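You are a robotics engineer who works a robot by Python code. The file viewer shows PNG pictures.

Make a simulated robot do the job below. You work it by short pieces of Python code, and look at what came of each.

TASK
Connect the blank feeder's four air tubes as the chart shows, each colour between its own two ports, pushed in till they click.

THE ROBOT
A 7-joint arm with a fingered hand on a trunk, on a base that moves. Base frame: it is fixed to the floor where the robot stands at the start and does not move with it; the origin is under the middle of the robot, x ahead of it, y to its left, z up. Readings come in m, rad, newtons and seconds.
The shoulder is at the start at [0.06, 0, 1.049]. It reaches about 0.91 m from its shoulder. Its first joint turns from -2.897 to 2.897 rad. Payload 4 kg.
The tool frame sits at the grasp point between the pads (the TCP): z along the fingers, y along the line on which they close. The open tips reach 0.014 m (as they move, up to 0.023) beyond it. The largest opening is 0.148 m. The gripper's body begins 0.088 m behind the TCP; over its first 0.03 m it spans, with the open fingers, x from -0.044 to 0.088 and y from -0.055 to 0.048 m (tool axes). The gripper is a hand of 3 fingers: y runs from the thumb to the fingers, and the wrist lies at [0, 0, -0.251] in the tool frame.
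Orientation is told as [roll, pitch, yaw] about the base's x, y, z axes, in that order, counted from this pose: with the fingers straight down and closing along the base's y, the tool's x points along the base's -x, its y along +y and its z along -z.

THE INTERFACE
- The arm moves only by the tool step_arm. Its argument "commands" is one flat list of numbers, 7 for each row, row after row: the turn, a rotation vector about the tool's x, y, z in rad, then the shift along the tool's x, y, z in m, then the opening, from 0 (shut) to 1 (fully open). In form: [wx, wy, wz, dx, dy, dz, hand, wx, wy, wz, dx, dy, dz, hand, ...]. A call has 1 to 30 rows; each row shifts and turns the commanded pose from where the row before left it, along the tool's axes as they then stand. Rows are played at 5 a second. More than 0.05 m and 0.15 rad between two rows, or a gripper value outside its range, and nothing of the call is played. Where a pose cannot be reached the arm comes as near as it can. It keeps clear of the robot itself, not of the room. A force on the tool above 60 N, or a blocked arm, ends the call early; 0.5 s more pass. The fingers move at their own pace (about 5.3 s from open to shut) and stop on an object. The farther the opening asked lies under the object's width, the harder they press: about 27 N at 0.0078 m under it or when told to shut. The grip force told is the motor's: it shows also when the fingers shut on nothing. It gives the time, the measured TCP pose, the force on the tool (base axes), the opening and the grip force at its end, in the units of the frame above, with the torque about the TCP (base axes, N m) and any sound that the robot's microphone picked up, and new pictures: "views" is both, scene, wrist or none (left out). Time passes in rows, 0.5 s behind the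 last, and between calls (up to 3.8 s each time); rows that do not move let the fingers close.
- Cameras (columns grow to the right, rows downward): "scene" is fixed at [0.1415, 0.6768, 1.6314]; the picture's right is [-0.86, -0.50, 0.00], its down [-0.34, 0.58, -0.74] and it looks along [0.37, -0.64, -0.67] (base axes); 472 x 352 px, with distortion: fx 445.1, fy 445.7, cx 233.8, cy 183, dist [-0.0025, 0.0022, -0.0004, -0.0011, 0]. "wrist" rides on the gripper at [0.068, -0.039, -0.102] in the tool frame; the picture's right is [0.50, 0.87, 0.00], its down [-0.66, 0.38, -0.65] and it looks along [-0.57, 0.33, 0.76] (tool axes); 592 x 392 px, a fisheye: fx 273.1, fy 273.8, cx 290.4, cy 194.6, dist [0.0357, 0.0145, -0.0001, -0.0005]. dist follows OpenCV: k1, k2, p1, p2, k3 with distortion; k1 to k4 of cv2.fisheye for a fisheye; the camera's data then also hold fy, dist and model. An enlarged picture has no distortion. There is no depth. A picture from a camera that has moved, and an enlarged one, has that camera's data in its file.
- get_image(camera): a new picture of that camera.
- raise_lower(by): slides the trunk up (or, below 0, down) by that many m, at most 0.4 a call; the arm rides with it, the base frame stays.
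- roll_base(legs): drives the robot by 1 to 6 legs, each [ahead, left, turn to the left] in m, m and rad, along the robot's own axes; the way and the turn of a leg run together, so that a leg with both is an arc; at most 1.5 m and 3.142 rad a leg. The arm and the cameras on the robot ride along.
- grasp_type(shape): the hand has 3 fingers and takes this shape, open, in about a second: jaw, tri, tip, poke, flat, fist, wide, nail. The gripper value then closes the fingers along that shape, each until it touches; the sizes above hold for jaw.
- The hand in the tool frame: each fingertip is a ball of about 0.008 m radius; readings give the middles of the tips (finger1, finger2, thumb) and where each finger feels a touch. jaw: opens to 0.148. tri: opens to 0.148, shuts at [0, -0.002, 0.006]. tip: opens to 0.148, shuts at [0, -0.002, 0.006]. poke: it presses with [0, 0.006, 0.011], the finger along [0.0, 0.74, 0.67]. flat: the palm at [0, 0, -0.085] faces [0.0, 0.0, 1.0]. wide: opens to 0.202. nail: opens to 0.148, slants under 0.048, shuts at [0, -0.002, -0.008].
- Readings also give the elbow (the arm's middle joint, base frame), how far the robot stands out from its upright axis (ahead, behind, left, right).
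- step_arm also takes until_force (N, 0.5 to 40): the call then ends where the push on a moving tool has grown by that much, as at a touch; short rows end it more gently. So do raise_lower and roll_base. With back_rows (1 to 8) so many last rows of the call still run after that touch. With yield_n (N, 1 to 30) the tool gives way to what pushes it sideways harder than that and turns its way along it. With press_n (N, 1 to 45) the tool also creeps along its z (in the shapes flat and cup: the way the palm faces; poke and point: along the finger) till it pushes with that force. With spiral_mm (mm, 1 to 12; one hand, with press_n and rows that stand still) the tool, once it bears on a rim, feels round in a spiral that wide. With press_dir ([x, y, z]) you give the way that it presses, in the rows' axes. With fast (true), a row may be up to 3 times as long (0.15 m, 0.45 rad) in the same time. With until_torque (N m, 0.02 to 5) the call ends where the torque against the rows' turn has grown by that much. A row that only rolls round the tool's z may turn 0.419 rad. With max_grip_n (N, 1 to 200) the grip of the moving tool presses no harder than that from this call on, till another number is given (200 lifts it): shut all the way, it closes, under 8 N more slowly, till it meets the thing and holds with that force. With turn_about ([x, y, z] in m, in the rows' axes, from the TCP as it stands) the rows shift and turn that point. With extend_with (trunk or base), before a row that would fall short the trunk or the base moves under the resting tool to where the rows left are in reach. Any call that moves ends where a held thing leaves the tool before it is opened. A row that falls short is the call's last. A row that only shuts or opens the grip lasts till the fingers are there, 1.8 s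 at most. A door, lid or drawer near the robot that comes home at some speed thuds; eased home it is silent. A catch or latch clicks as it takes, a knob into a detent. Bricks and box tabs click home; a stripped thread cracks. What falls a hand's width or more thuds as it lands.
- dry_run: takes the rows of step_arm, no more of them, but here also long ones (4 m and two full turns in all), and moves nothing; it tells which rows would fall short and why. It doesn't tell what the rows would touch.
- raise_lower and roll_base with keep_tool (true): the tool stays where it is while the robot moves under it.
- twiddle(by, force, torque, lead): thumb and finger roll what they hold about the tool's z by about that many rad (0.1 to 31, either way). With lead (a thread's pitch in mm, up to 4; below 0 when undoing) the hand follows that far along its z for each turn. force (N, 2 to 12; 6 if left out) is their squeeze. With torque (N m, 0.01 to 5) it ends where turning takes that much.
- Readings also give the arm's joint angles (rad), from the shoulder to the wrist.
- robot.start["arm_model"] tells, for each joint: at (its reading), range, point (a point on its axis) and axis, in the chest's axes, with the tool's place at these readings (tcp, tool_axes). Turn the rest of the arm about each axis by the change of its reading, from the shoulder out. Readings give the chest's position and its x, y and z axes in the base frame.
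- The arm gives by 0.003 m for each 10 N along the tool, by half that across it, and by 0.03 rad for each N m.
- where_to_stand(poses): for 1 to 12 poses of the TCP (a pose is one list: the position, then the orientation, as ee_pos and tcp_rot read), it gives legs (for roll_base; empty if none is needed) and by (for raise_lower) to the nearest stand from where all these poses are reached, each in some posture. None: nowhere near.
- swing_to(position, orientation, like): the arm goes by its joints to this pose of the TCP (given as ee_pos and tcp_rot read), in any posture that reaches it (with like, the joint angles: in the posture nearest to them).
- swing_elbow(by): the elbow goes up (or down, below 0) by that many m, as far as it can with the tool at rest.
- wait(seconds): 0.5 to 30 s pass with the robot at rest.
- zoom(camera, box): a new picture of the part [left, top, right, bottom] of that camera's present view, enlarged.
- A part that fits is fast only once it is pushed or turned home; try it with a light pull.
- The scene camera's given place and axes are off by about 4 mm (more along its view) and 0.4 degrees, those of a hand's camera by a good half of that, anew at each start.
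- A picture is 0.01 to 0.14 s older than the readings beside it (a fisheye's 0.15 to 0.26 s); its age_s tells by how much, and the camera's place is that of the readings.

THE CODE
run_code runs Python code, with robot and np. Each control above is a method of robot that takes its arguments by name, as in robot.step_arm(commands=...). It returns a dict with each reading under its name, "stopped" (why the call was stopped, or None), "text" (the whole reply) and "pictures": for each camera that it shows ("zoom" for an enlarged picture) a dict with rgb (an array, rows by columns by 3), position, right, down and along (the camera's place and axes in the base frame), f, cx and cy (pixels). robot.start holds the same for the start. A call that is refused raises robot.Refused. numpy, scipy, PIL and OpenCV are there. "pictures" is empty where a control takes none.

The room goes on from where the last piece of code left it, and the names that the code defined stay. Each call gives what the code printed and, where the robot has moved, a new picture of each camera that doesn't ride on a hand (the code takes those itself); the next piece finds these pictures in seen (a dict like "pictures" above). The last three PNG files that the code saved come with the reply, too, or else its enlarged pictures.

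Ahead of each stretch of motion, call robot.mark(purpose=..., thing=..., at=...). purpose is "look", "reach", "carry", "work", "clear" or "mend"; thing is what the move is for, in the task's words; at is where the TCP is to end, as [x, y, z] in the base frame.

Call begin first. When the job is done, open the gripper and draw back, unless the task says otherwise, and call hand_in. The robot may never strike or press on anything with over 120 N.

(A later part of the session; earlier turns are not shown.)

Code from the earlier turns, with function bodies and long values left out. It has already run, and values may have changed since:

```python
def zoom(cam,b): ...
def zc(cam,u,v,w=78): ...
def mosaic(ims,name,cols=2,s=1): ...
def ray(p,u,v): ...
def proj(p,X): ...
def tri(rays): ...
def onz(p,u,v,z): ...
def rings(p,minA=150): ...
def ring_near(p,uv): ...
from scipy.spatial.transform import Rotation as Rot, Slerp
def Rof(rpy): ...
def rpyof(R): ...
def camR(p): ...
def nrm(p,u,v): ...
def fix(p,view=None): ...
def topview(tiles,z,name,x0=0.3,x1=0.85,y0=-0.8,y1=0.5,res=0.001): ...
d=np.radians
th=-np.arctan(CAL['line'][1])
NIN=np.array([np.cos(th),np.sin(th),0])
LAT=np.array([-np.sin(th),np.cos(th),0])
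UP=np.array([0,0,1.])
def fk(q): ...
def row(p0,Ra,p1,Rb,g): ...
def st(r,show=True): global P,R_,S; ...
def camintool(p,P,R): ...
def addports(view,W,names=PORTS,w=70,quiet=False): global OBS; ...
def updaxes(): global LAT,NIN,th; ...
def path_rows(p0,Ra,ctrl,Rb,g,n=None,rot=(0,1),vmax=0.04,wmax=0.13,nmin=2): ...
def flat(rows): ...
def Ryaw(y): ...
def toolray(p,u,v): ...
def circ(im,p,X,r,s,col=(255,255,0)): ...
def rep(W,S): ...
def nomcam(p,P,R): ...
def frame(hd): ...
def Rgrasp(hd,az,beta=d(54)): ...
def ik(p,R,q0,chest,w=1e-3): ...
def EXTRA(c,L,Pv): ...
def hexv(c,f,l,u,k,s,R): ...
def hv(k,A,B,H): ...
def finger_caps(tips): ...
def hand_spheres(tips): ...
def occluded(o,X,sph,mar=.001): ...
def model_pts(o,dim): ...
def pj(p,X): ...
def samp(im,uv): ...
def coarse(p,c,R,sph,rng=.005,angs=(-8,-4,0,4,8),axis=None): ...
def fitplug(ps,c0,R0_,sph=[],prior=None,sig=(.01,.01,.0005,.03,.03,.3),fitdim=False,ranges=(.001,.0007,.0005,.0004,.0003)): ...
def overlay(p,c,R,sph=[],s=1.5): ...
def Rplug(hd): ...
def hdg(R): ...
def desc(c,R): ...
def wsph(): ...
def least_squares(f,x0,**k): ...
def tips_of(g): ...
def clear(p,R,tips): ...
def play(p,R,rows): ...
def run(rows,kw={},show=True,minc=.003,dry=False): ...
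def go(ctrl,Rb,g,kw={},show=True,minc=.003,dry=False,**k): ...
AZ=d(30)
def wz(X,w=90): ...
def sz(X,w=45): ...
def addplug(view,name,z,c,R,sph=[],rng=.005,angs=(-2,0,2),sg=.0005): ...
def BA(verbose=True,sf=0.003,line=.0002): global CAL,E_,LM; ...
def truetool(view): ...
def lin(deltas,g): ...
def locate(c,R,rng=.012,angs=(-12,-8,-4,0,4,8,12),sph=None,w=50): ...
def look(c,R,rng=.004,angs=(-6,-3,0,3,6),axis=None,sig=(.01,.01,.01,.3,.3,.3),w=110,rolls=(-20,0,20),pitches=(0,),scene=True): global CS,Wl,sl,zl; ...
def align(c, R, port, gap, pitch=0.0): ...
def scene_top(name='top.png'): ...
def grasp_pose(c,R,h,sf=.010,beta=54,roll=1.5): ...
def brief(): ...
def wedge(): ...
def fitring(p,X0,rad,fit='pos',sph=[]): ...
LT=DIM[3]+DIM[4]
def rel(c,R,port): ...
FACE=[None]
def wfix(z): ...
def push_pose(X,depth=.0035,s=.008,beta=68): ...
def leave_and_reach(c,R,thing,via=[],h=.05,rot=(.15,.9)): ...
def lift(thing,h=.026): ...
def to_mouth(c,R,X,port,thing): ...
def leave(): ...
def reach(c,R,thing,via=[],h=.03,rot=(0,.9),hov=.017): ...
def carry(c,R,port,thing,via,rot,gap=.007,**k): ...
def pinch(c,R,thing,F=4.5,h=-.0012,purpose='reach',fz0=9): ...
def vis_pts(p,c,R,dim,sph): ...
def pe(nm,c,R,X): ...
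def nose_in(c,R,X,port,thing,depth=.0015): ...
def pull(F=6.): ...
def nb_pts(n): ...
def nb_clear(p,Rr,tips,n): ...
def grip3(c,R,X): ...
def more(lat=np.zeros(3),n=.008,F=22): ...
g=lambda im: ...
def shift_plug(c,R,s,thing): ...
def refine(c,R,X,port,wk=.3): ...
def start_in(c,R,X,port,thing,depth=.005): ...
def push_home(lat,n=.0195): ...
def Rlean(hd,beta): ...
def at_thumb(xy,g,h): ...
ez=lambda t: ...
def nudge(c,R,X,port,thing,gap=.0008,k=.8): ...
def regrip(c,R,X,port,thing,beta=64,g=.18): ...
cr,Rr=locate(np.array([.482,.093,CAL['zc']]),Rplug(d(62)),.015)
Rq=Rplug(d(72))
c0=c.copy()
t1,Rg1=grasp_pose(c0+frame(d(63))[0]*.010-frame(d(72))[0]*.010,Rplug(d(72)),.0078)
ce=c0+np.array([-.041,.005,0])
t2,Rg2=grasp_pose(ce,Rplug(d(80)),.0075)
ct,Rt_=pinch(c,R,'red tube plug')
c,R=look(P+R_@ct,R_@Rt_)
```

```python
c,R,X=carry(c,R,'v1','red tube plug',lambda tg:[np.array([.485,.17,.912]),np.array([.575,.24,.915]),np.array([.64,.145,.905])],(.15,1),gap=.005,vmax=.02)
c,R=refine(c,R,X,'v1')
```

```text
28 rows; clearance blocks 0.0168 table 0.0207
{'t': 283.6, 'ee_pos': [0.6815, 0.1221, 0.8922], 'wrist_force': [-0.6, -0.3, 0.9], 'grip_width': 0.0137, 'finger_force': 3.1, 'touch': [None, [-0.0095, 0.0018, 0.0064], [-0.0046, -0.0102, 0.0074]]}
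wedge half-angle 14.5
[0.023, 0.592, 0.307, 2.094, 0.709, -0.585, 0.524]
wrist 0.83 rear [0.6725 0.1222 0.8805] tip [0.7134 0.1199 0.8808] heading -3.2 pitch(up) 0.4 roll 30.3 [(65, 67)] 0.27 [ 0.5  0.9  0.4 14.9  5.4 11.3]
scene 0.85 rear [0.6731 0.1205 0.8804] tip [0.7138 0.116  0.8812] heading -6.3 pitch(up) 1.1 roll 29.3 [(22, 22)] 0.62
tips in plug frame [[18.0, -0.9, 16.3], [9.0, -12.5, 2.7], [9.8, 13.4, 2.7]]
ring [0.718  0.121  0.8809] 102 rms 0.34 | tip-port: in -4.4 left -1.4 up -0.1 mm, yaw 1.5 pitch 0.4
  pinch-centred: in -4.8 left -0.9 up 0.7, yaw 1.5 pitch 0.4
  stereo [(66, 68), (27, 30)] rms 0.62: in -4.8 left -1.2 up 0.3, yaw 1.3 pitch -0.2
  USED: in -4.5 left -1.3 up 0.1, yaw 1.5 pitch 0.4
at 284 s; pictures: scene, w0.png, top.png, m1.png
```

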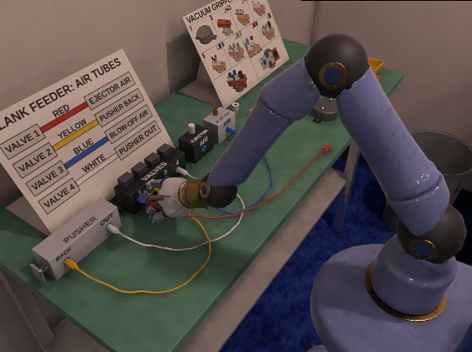

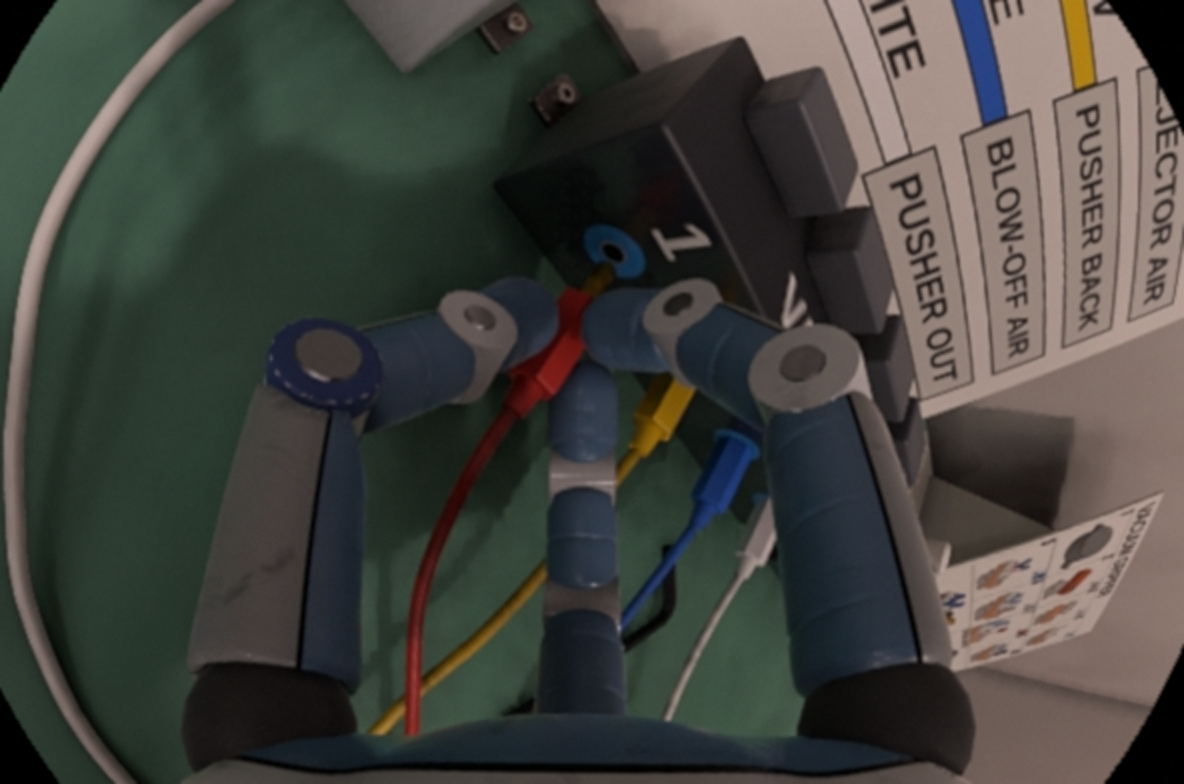

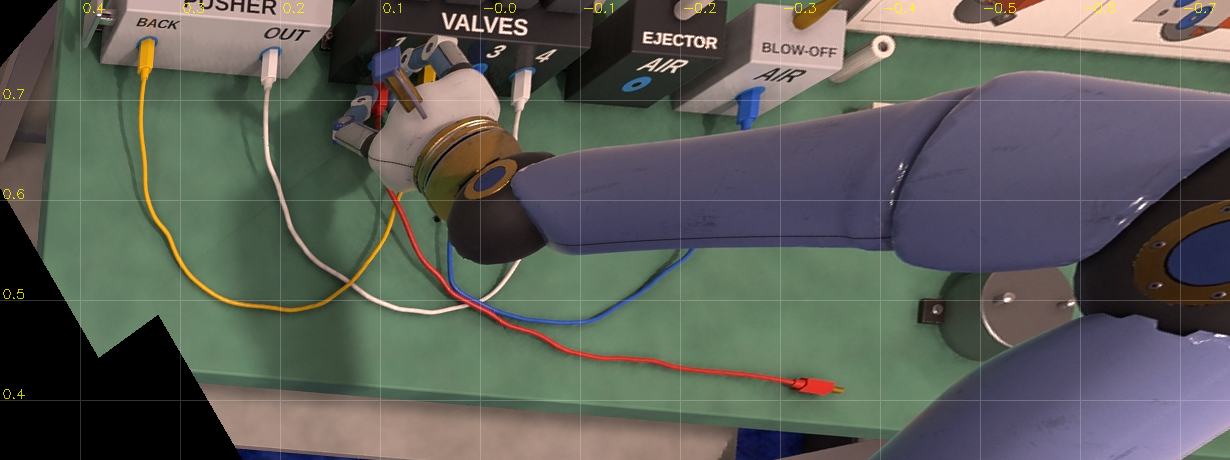

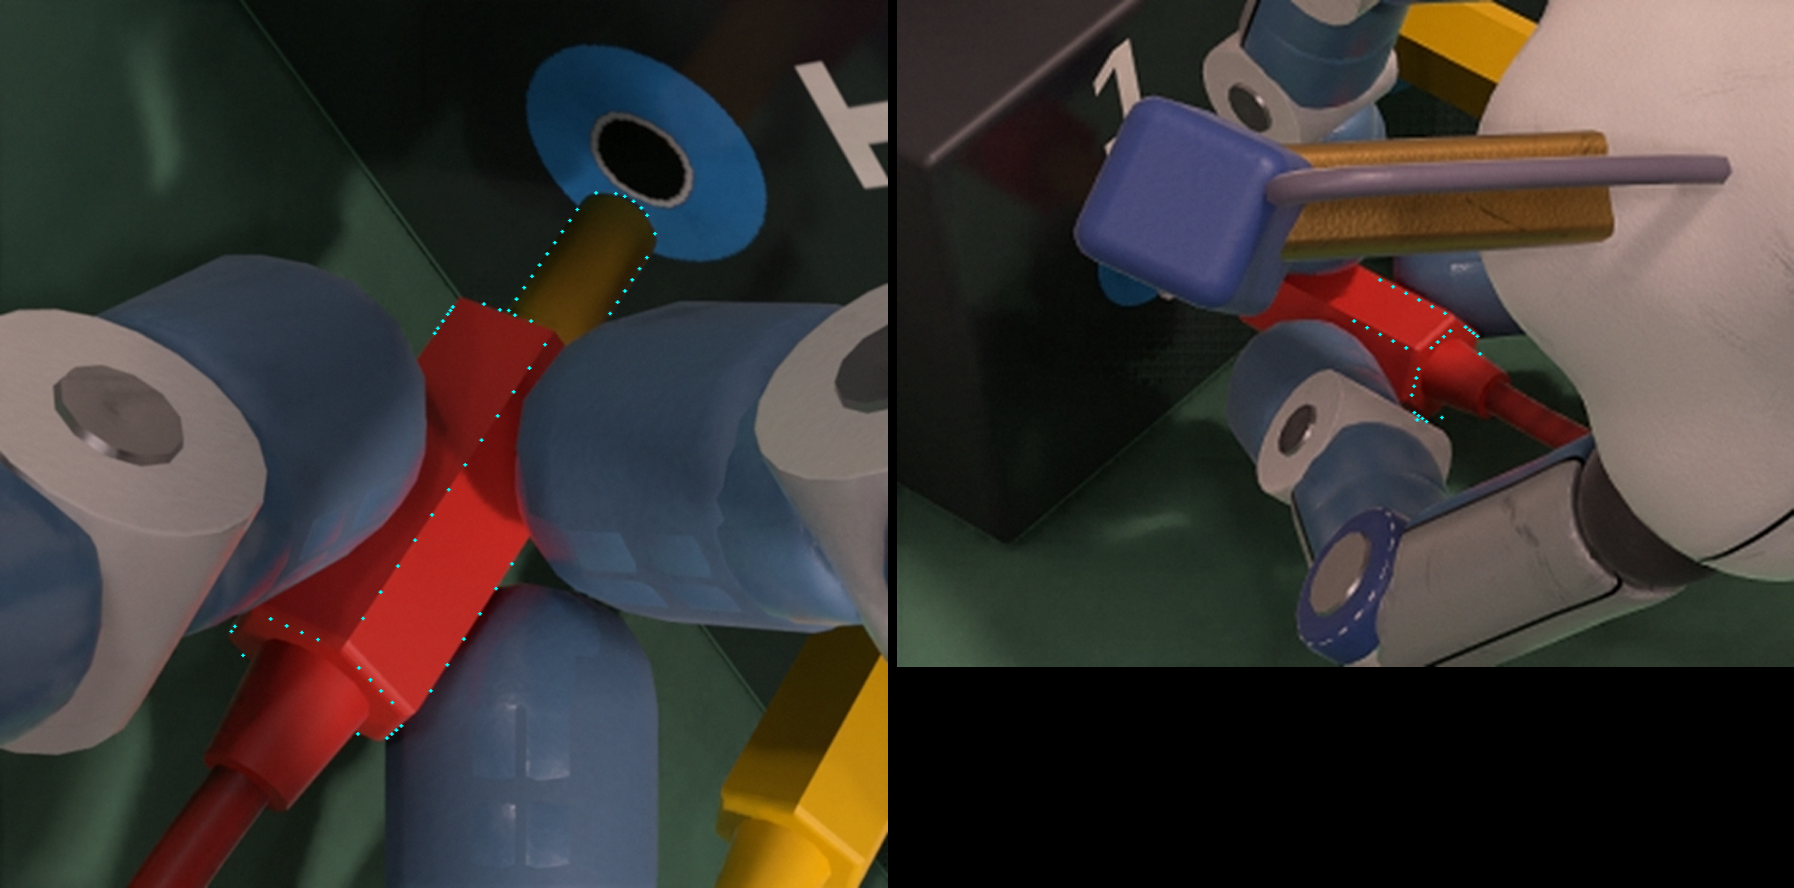

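```python
c,R,X=to_mouth(c,R,X,'v1','red tube plug')
c,R=refine(c,R,X,'v1')
```

```text
3 rows; clearance blocks 0.0150 table 0.0221
{'t': 284.6, 'ee_pos': [0.6845, 0.124, 0.892], 'wrist_force': [0.9, 0.6, 0.0], 'grip_width': 0.0136, 'finger_force': 3.2, 'touch': [None, [-0.0098, 0.0032, 0.0056], [-0.0042, -0.0104, 0.0071]]}
wrist 0.84 rear [0.6754 0.1242 0.8804] tip [0.7163 0.1215 0.8804] heading -3.8 pitch(up) -0.0 roll 29.9 [(67, 68)] 0.3 [ 0.5  0.8  0.4 15.2  5.8 11.1]
scene 0.76 rear [0.677  0.1227 0.8806] tip [0.7179 0.1203 0.8816] heading -3.3 pitch(up) 1.3 roll 32.4 [(20, 24)] 0.53
tips in plug frame [[18.1, -1.0, 16.1], [8.8, -13.2, 2.6], [10.0, 13.4, 2.5]]
ring [0.7171 0.1212 0.8803] 87 rms 0.19 | tip-port: in -0.7 left 0.2 up 0.1 mm, yaw 1.0 pitch -0.0
  pinch-centred: in -1.2 left 0.8 up 0.9, yaw 1.0 pitch -0.0
  stereo [(67, 67), (24, 29)] rms 0.61: in -1.2 left 0.5 up 0.5, yaw 0.4 pitch -0.8
  USED: in -0.9 left 0.4 up 0.3, yaw 1.0 pitch -0.0
at 285 s; pictures: scene, m1.png
```

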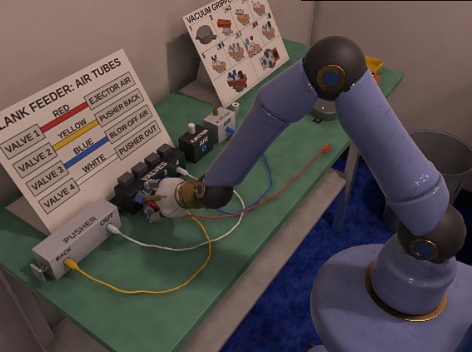

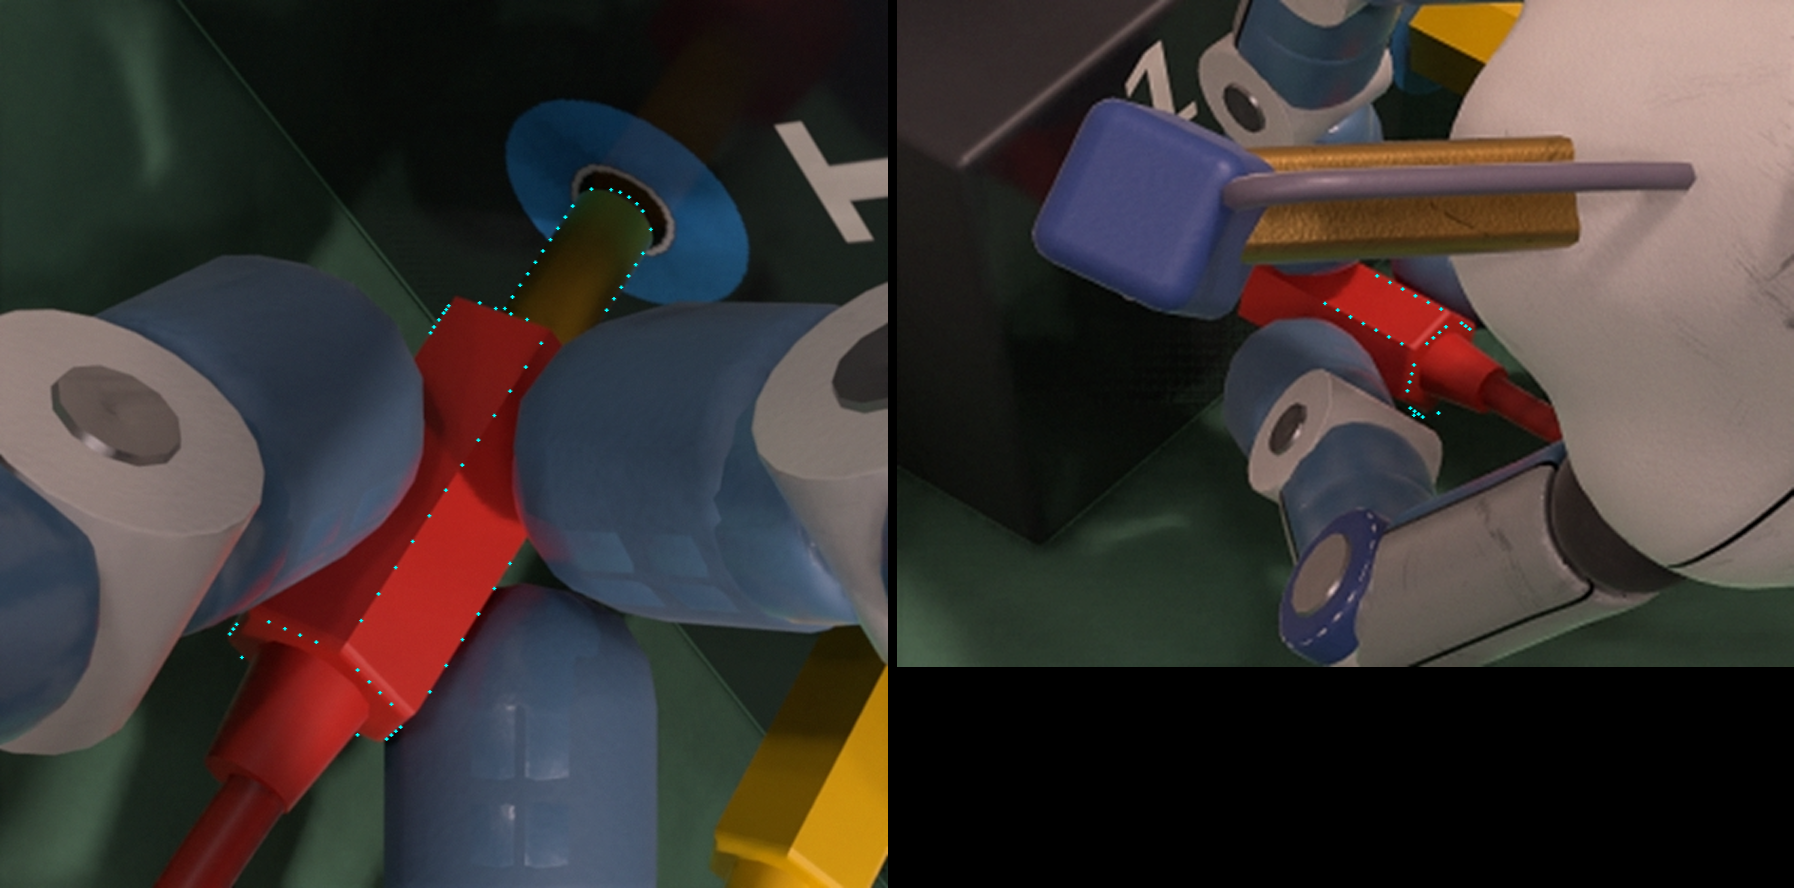

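```python
c,R,X=start_in(c,R,X,'v1','red tube plug',depth=.006)
```

```text
7 rows; clearance blocks 0.0079 table 0.0216
{'t': 286.7, 'ee_pos': [0.6906, 0.124, 0.8926], 'wrist_force': [-0.6, 0.7, -0.1], 'mean force': [-1.19, -0.08, -0.31], 'grip_width': 0.0127, 'finger_force': 3.0, 'touch': [None, [-0.0116, 0.0018, 0.007], [-0.0036, -0.0091, 0.0072]]}
wrist 0.74 rear [0.6787 0.125  0.8802] tip [0.7195 0.1212 0.8798] heading -5.3 pitch(up) -0.6 roll 28.4 [(45, 45)] 0.24 [ 0.6  1.1  0.6 19.  12.9 27.4]
scene 0.72 rear [0.6803 0.1217 0.8798] tip [0.7211 0.118  0.8788] heading -5.3 pitch(up) -1.5 roll 25.6 [(23, 24)] 0.62
tips in plug frame [[21.0, -1.0, 16.9], [13.1, -12.5, 2.9], [11.3, 12.2, 3.7]]
ring [0.7161 0.1218 0.8805] 61 rms 0.22 | tip-port: in 3.4 left -0.4 up -0.7 mm, yaw -0.6 pitch -0.6
at 287 s; pictures: scene, m1.png
```

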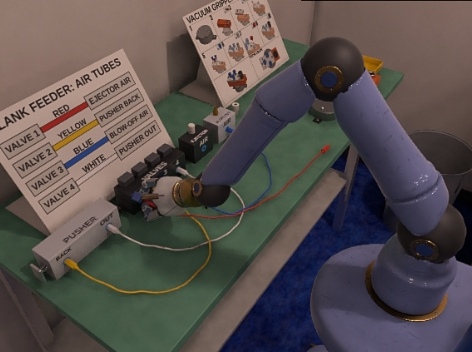

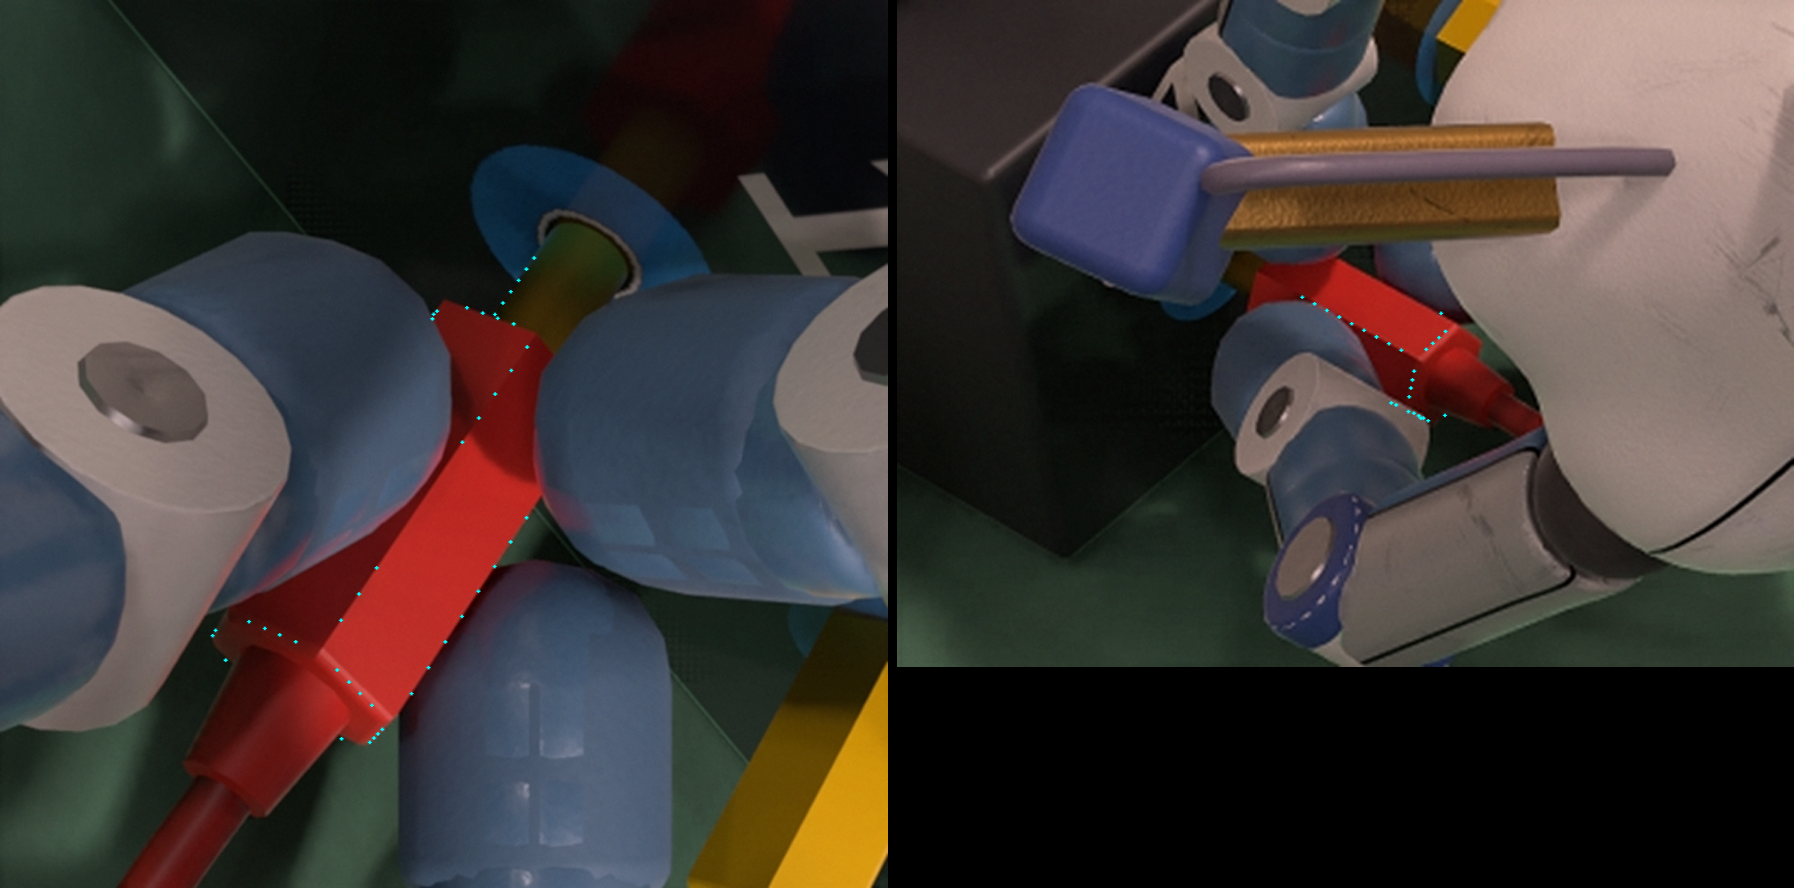

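```python
def regrip(c,R,X,port,thing,beta=64,g=.19,side=0.):
    Rg=Rgrasp(th,AZ,d(beta)); t=np.array(tips_of(.16)); mid=(t[1]+t[2])/2
    m0=P+R_@mid
    rear=X-NIN*(LT-.0033)-UP*.0042; m=rear+NIN*.0045-UP*.0055; m=m+LAT*(.6*((m0-m)@LAT)+side)
    tg=m-Rg@mid
    robot.mark(purpose='work',thing=thing,at=tg.tolist())
    rows=lin([[0,0,0],[0,0,0]],.16)+path_rows(P,R_,[tg],Rg,g,n=4)
    run(rows,dict(max_grip_n=18),show=False,minc=-.002); brief()
    c,R=look(rear+LAT*side,Rot.from_rotvec(-LAT*d(6)).as_matrix()@R,rolls=(0,)); return c,R,rel(c,R,port)
c,R,X=regrip(c,R,X,'v1','red tube plug',side=-.0015)
```

```text
6 rows; clearance blocks 0.0015 table 0.0077
{'t': 289.2, 'ee_pos': [0.6835, 0.1232, 0.8823], 'wrist_force': [-0.2, 0.7, 1.1], 'grip_width': 0.0295, 'finger_force': 0.1}
wrist 0.87 rear [0.6802 0.1238 0.8761] tip [0.7209 0.1209 0.88  ] heading -4.1 pitch(up) 5.4 roll 26.4 [(85, 87)] 0.31 [ 0.5  0.7  0.4 10.9  8.3 15.8]
scene 0.73 rear [0.6791 0.1221 0.8768] tip [0.7198 0.12   0.8813] heading -3.0 pitch(up) 6.2 roll 26.1 [(39, 39)] 0.51
tips in plug frame [[17.2, -0.6, 23.6], [3.6, -19.2, -6.2], [3.8, 20.1, -5.8]]
ring [0.7185 0.1213 0.8803] 61 rms 0.24 | tip-port: in 2.5 left -0.1 up -0.3 mm, yaw 0.6 pitch 5.4
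at 289 s; pictures: scene, m1.png
```

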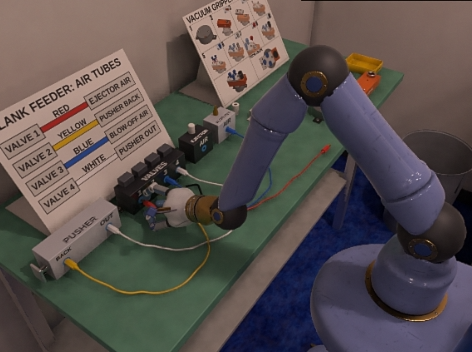

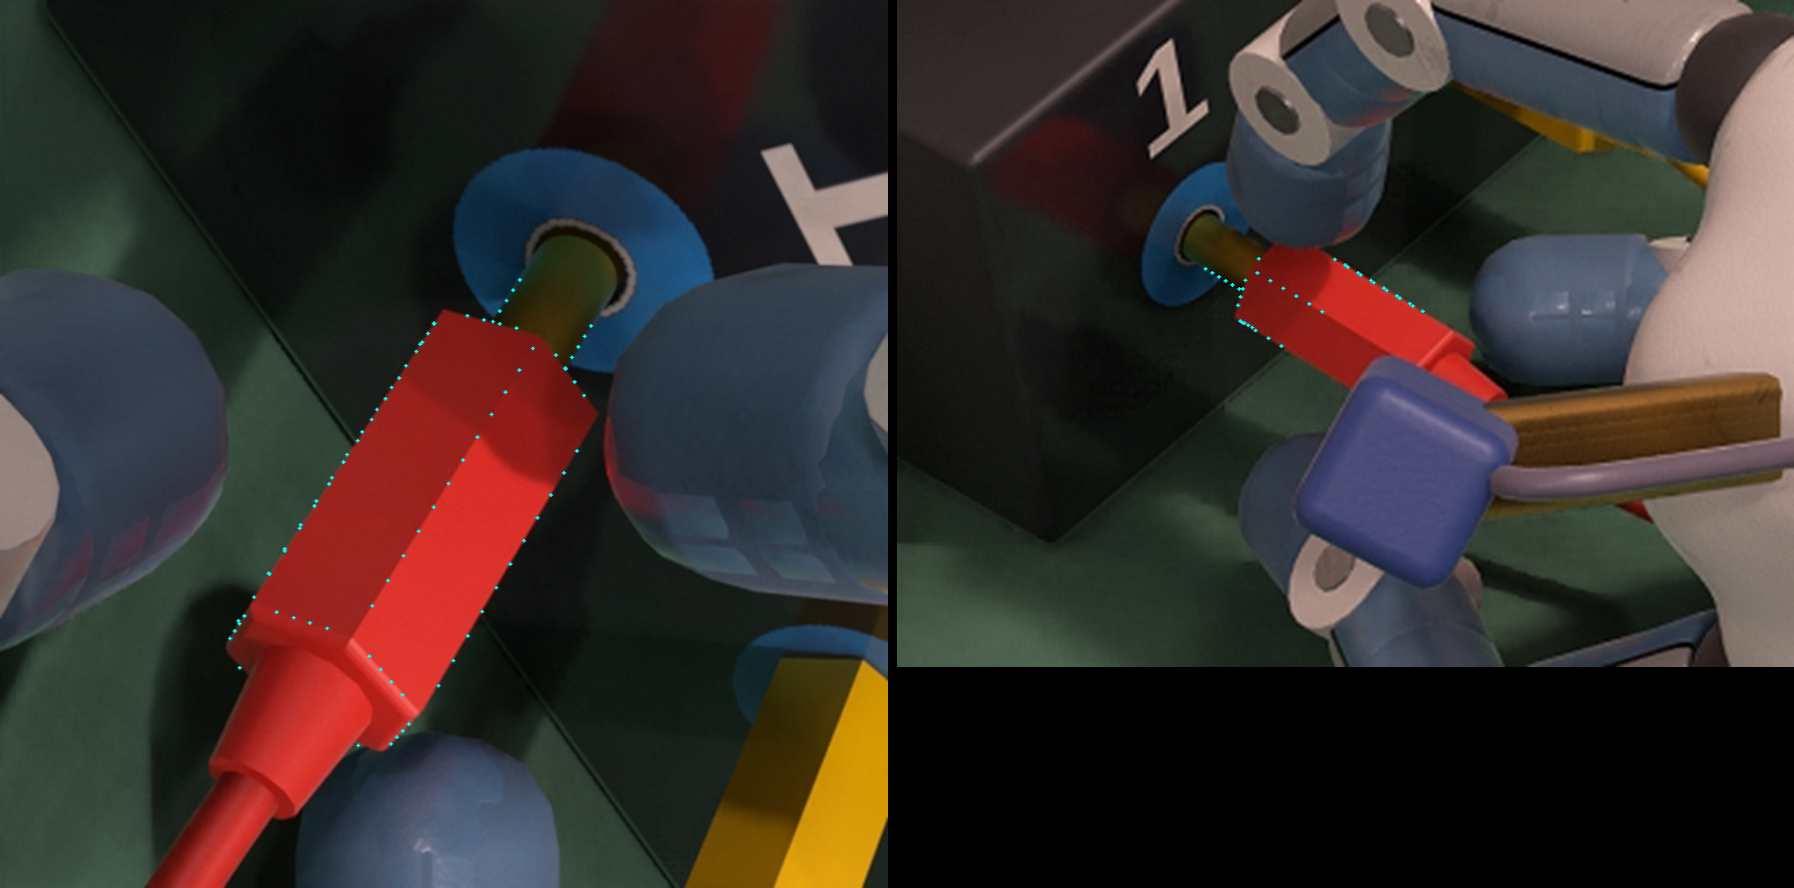

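```python
lat=grip3(c,R,X); print(lat)
ok=push_home(lat,n=.02); print(ok)
FACE[0]=.027
c,R=look(X-NIN*.028,Rplug(th)@Rot.from_rotvec([d(26),0,0]).as_matrix(),rolls=(0,))
```

```text
centre by [-0.0003  0.001   0.0003]
5 rows; clearance blocks 0.0121 table 0.0080
{'t': 291.3, 'ee_pos': [0.6826, 0.1238, 0.8831], 'wrist_force': [-0.3, 0.9, 2.3], 'mean force': [-0.28, 0.03, 2.61], 'grip_width': 0.0074, 'finger_force': 18.0, 'touch': [[0.0068, 0.0048, 0.0125], [-0.0078, 0.0051, 0.006], [-0.0017, -0.0067, 0.0059]]}
[0.     0.0005 0.0026]
12 rows; clearance blocks -0.0039 table 0.0122
{'t': 293.9, 'ee_pos': [0.6944, 0.1245, 0.8853], 'wrist_force': [-15.7, 0.0, 3.4], 'grip_width': 0.0077, 'finger_force': 18.3, 'touch': [[0.0047, 0.0043, 0.0109], [-0.0091, 0.0039, 0.0057], [-0.0018, -0.008, 0.0059]], 'heard': 'snap'}
went 0.01170244658867554
True
wrist 0.94 rear [0.6899 0.1242 0.8804] tip [0.7307 0.1207 0.8794] heading -5.0 pitch(up) -1.5 roll 26.0 [(28, 28)] 0.26 [ 1.6  1.9  0.8 24.3  8.3 29.3]
scene 0.92 rear [0.6921 0.1209 0.8802] tip [0.733  0.1174 0.8787] heading -4.9 pitch(up) -2.1 roll 26.0 [(15, 15)] 0.29
tips in plug frame [[12.8, 0.8, 11.3], [8.1, -12.2, -4.0], [7.6, 10.9, -2.7]]
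at 294 s; pictures: scene, m1.png
```

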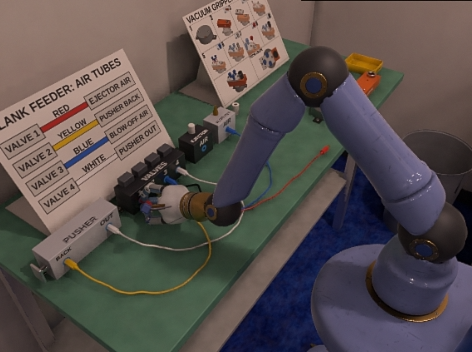

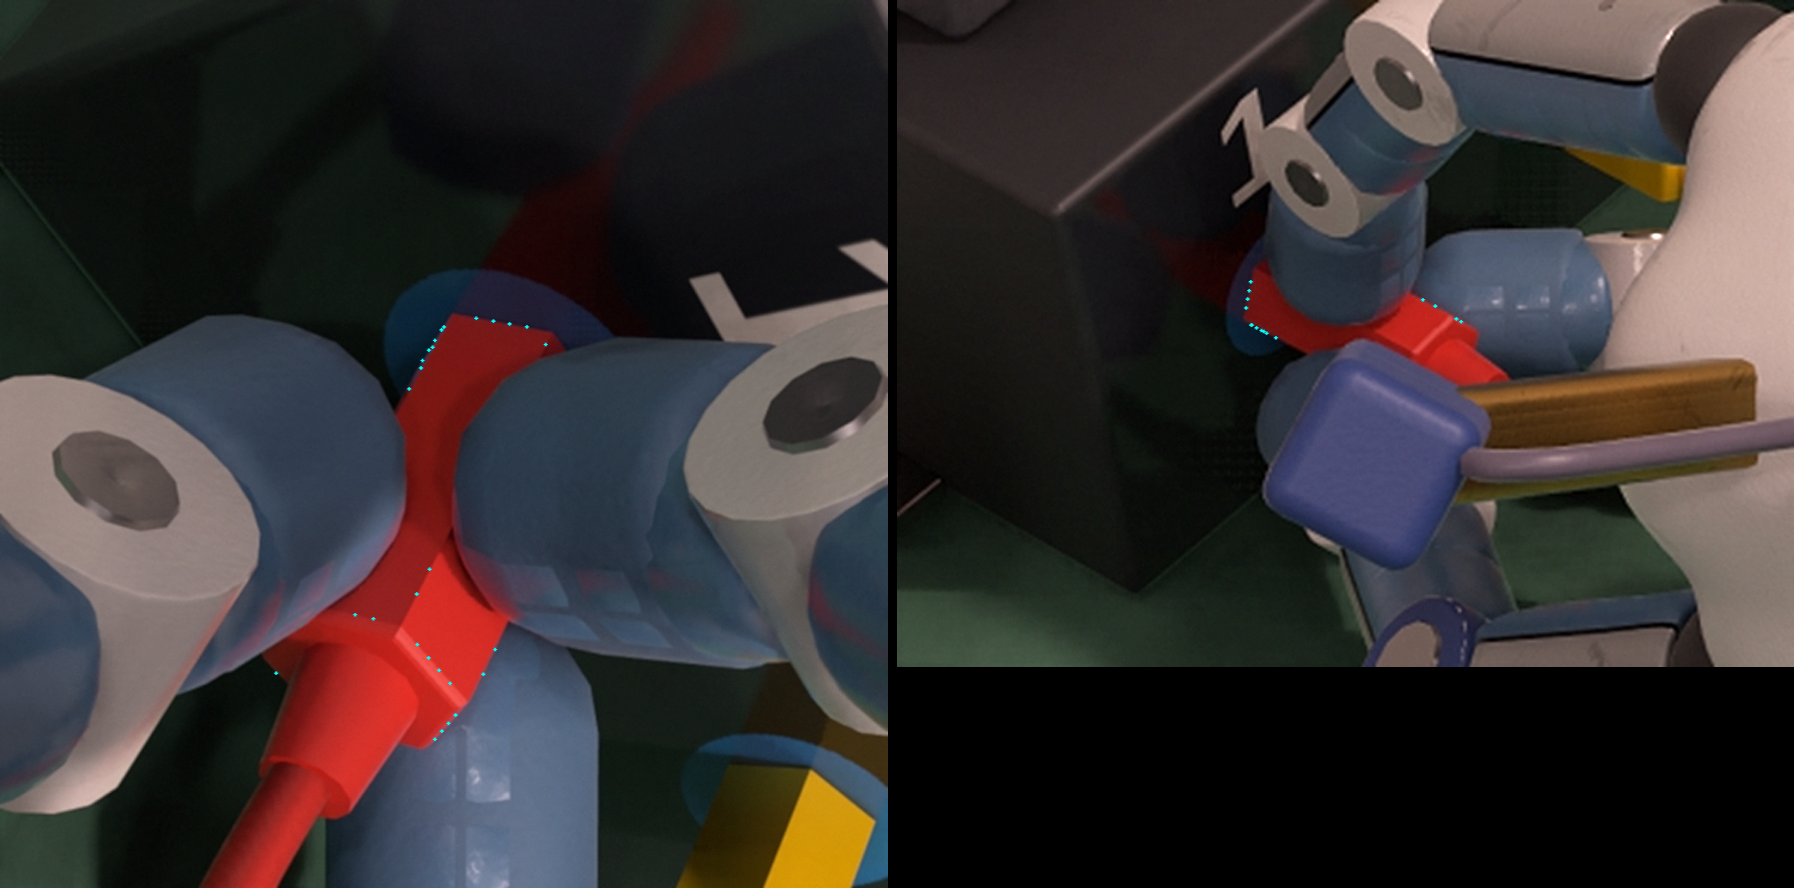

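```python
f=pull(6.); print(f)
if f<4.3 : f=pull(6.5); print(f)
FACE[0]=None
if f>4.3: leave()
scene_top()
cr,Rr=locate(np.array([.414,-.305,CAL['zc']]),Rplug(d(-100)),.025)
tg,Rg=grasp_pose(cr,Rr,.017)
go([np.array([.62,.04,.96]),np.array([.45,-.25,.95]),tg+UP*.04,tg],Rg,.16,rot=(0,.85),dry=True)
```

```text
5 rows; clearance blocks 0.0106 table 0.0133
{'t': 295.0, 'ee_pos': [0.693, 0.1233, 0.885], 'wrist_force': [7.6, 2.5, 2.9], 'mean force': [7.18, 2.08, 2.85], 'grip_width': 0.0074, 'finger_force': 18.2, 'touch': [[0.0054, 0.0035, 0.0107], [-0.0082, 0.0052, 0.0057], [-0.0021, -0.0073, 0.0061]]}
moved -0.0012965589284634528
6.984597307098136
6 rows; clearance blocks 0.0017 table 0.0105
{'t': 298.2, 'ee_pos': [0.6784, 0.1242, 0.9146], 'wrist_force': [0.2, -0.1, 0.0], 'grip_width': 0.027, 'finger_force': 0.0}
scene 0.76 rear [ 0.4157 -0.3044  0.8579] tip [ 0.4095 -0.3449  0.8583] heading -98.6 pitch(up) 0.6 roll -23.6 [(89, 100)] 0.46
24 rows; clearance blocks 0.0240 table 0.0121
every row is in reach
fingertips at the last pose, as now bent (base frame): [[0.409, -0.33, 0.9], [0.394, -0.309, 0.873], [0.431, -0.315, 0.874]]
at 298 s; pictures: scene, top.png, m2.png
```

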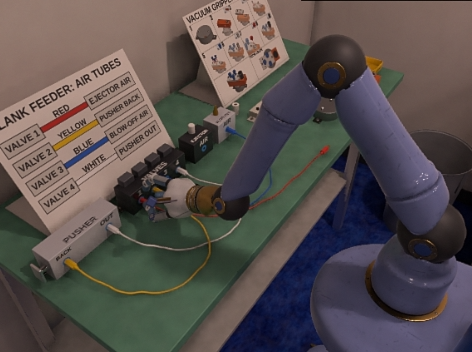

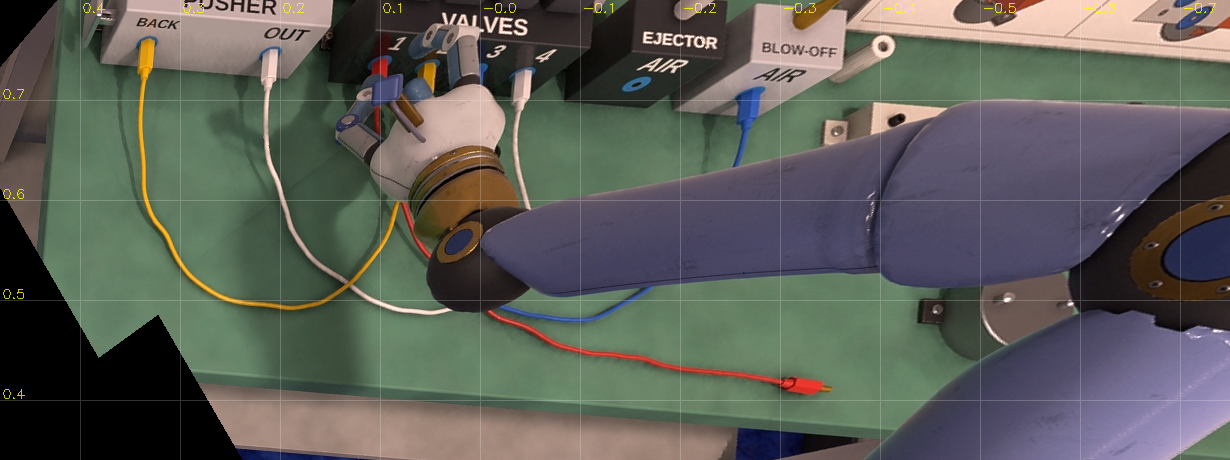

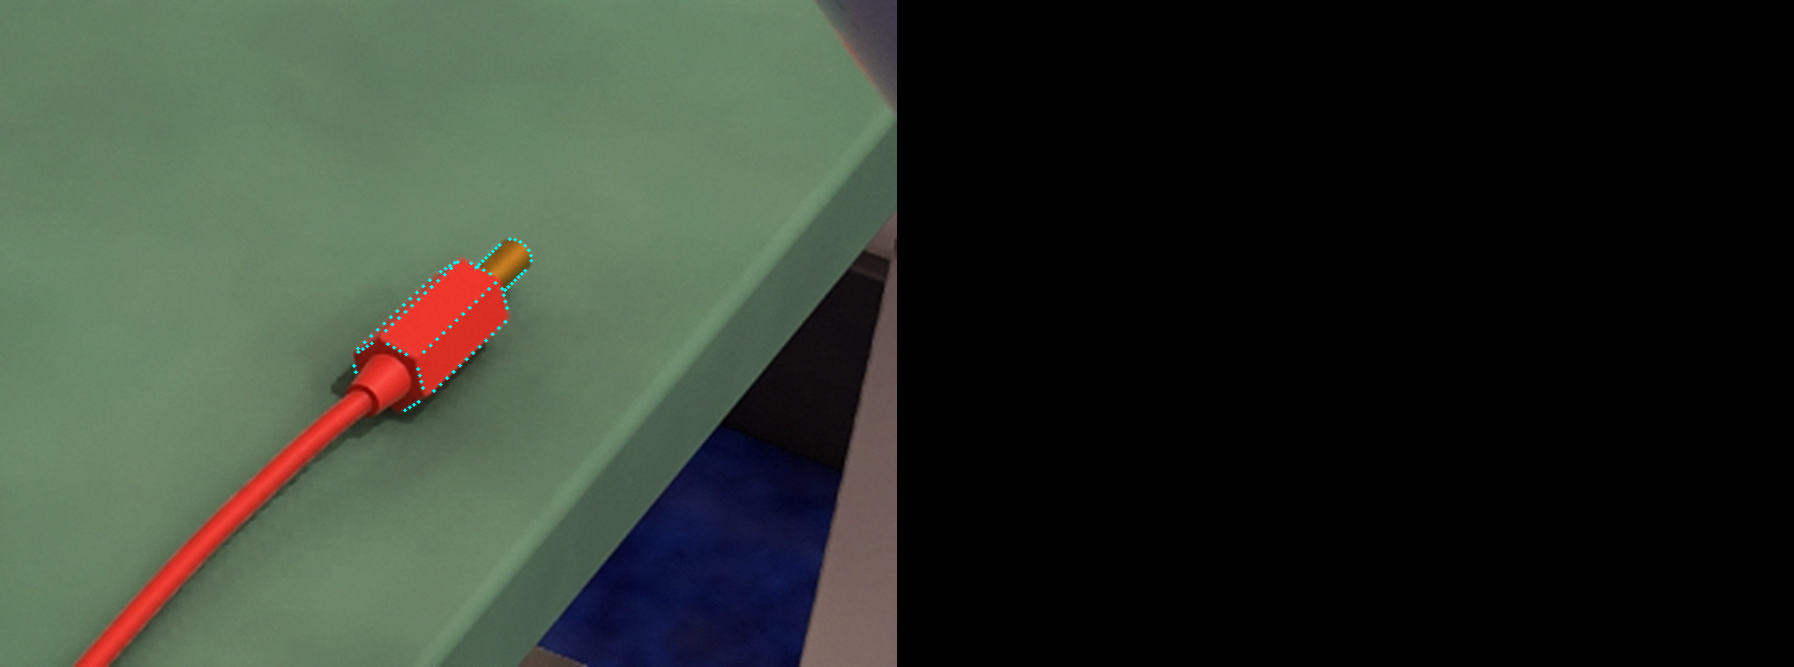

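```python
reach(cr,Rr,'red tube plug',via=[np.array([.62,.04,.96]),np.array([.45,-.25,.95])],rot=(0,.85))
c,R=look(cr,Rr,rng=.008,sig=(.01,.01,.003,.3,.02,.3),w=120); scene_top()
```

```text
24 rows; clearance blocks 0.0240 table 0.0121
{'t': 303.4, 'ee_pos': [0.4149, -0.3125, 0.8847], 'wrist_force': [1.1, -0.1, 0.4], 'grip_width': 0.0245, 'finger_force': 0.1}
[0.407, 0.574, -0.038, 2.152, 1.599, -0.866, 0.553]
wrist 0.90 rear [ 0.4178 -0.3016  0.8557] tip [ 0.4116 -0.3421  0.8557] heading -98.7 pitch(up) 0.0 roll -22.7 [(53, 54)] 0.34 [ 0.6  0.2  1.3 30.8 13.3  6.2]
scene fit failed
tips in plug frame [[28.2, -0.9, 42.2], [10.7, -18.2, 16.9], [10.0, 16.4, 18.4]]
at 303 s; pictures: scene, m1.png, top.png
```

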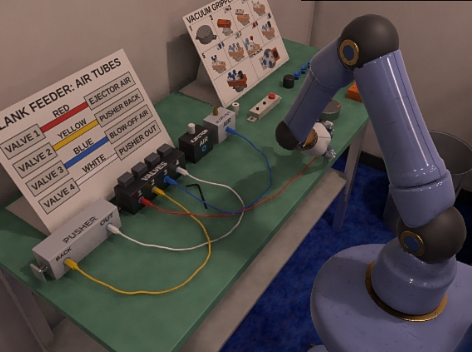

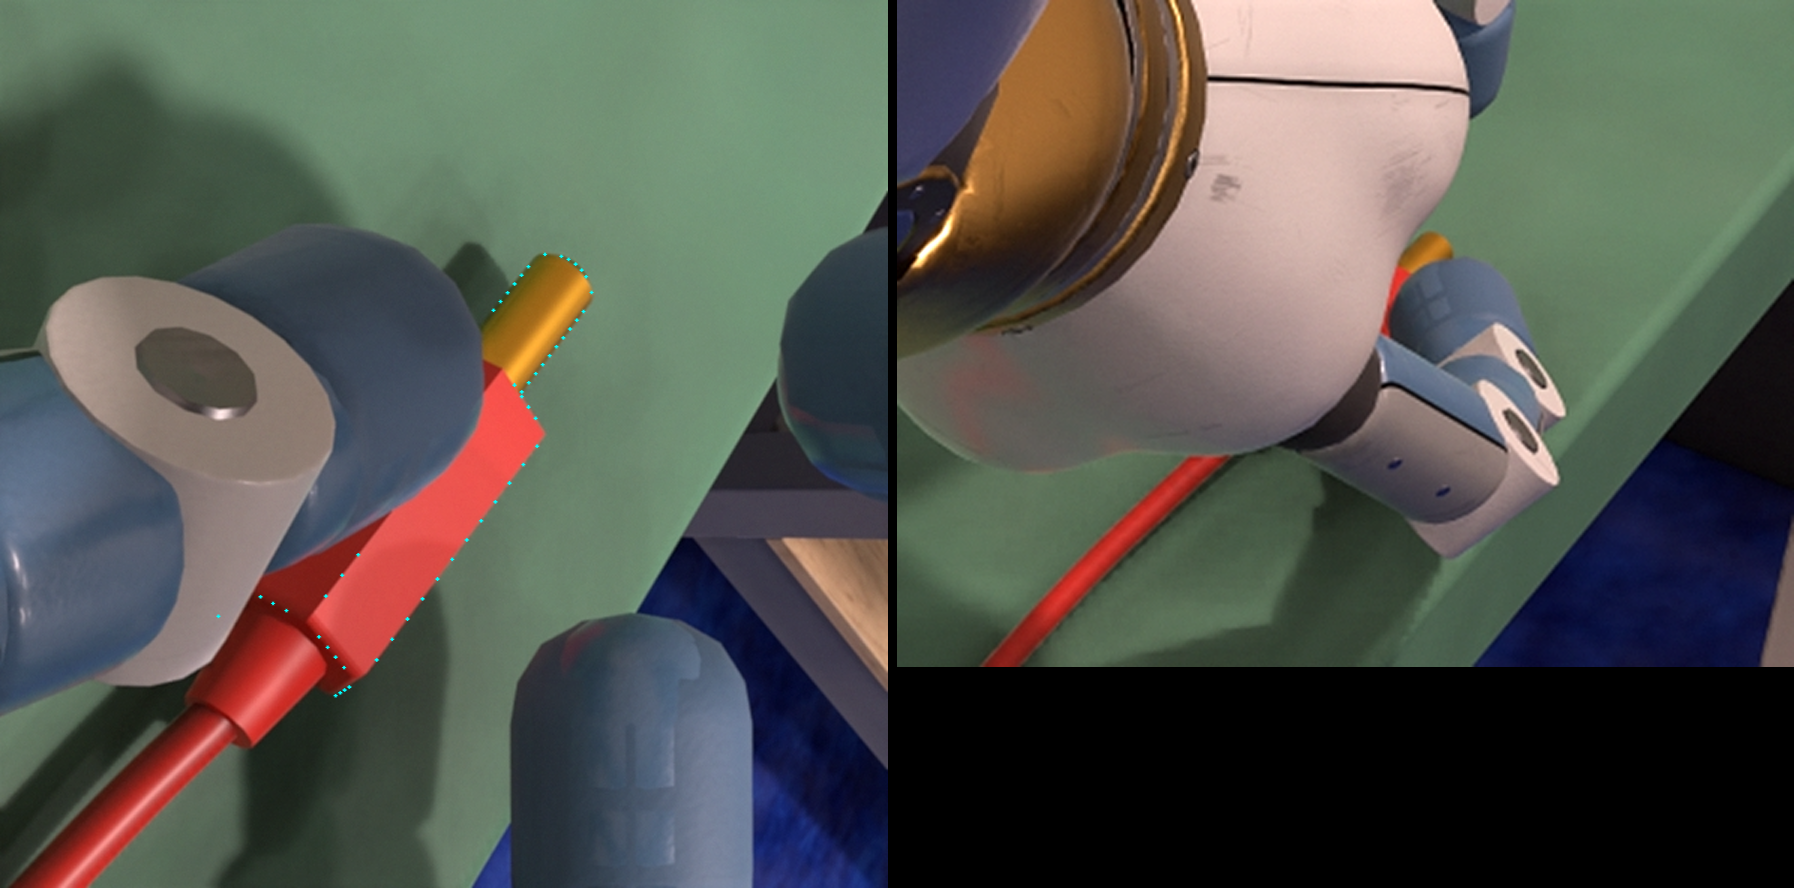

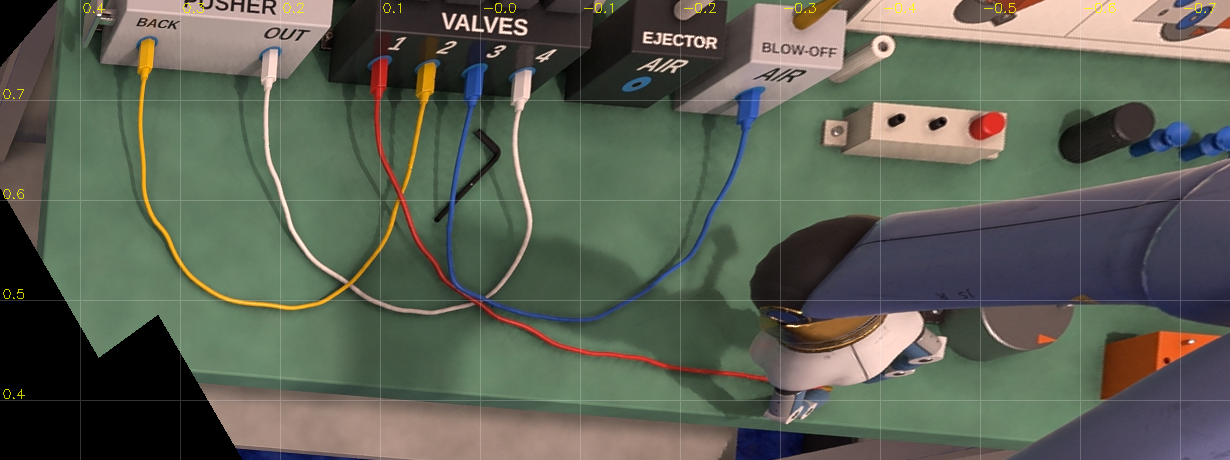

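```python
ct,Rt_=pinch(c,R,'red tube plug')
lift('red tube plug')
c,R=look(P+R_@ct,R_@Rt_)
```

```text
7 rows; clearance blocks 0.0988 table -0.0058
{'t': 305.1, 'ee_pos': [0.4135, -0.3124, 0.8697], 'wrist_force': [1.2, 0.5, 4.6], 'mean force': [0.62, -0.01, 4.63], 'grip_width': 0.0194, 'finger_force': 1.0, 'touch': [None, [-0.0185, 0.0065, 0.0091], [-0.005, -0.0174, 0.014]]}
press more 0.001748
6 rows; clearance blocks 0.1006 table -0.0026
{'t': 306.5, 'ee_pos': [0.4142, -0.3119, 0.8663], 'wrist_force': [1.2, -0.5, 4.8], 'mean force': [1.33, -0.02, 4.17], 'grip_width': 0.0169, 'finger_force': 4.9, 'touch': [None, [-0.01, 0.0026, 0.0053], [-0.004, -0.0119, 0.0098]]}
5 rows; clearance blocks 0.1056 table -0.0017
{'t': 307.9, 'ee_pos': [0.4134, -0.3132, 0.8908], 'wrist_force': [-0.1, 0.3, -0.1], 'grip_width': 0.0169, 'finger_force': 3.3, 'touch': [None, [-0.011, 0.0019, 0.0059], [-0.0041, -0.0096, 0.0056]]}
wedge half-angle 14.2
wrist 0.91 rear [ 0.4142 -0.3046  0.8783] tip [ 0.408  -0.3451  0.8789] heading -98.7 pitch(up) 0.7 roll -15.2 [(54, 54)] 0.39 [ 0.7  0.2  1.2 20.1 12.8  6.6]
scene 0.93 rear [ 0.4156 -0.3085  0.8778] tip [ 0.4089 -0.3489  0.8789] heading -99.4 pitch(up) 1.4 roll -15.0 [(13, 15)] 0.33
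tips in plug frame [[18.8, 0.8, 19.9], [8.7, -12.4, 3.6], [8.1, 13.0, 3.9]]
at 308 s; pictures: scene, m1.png
```

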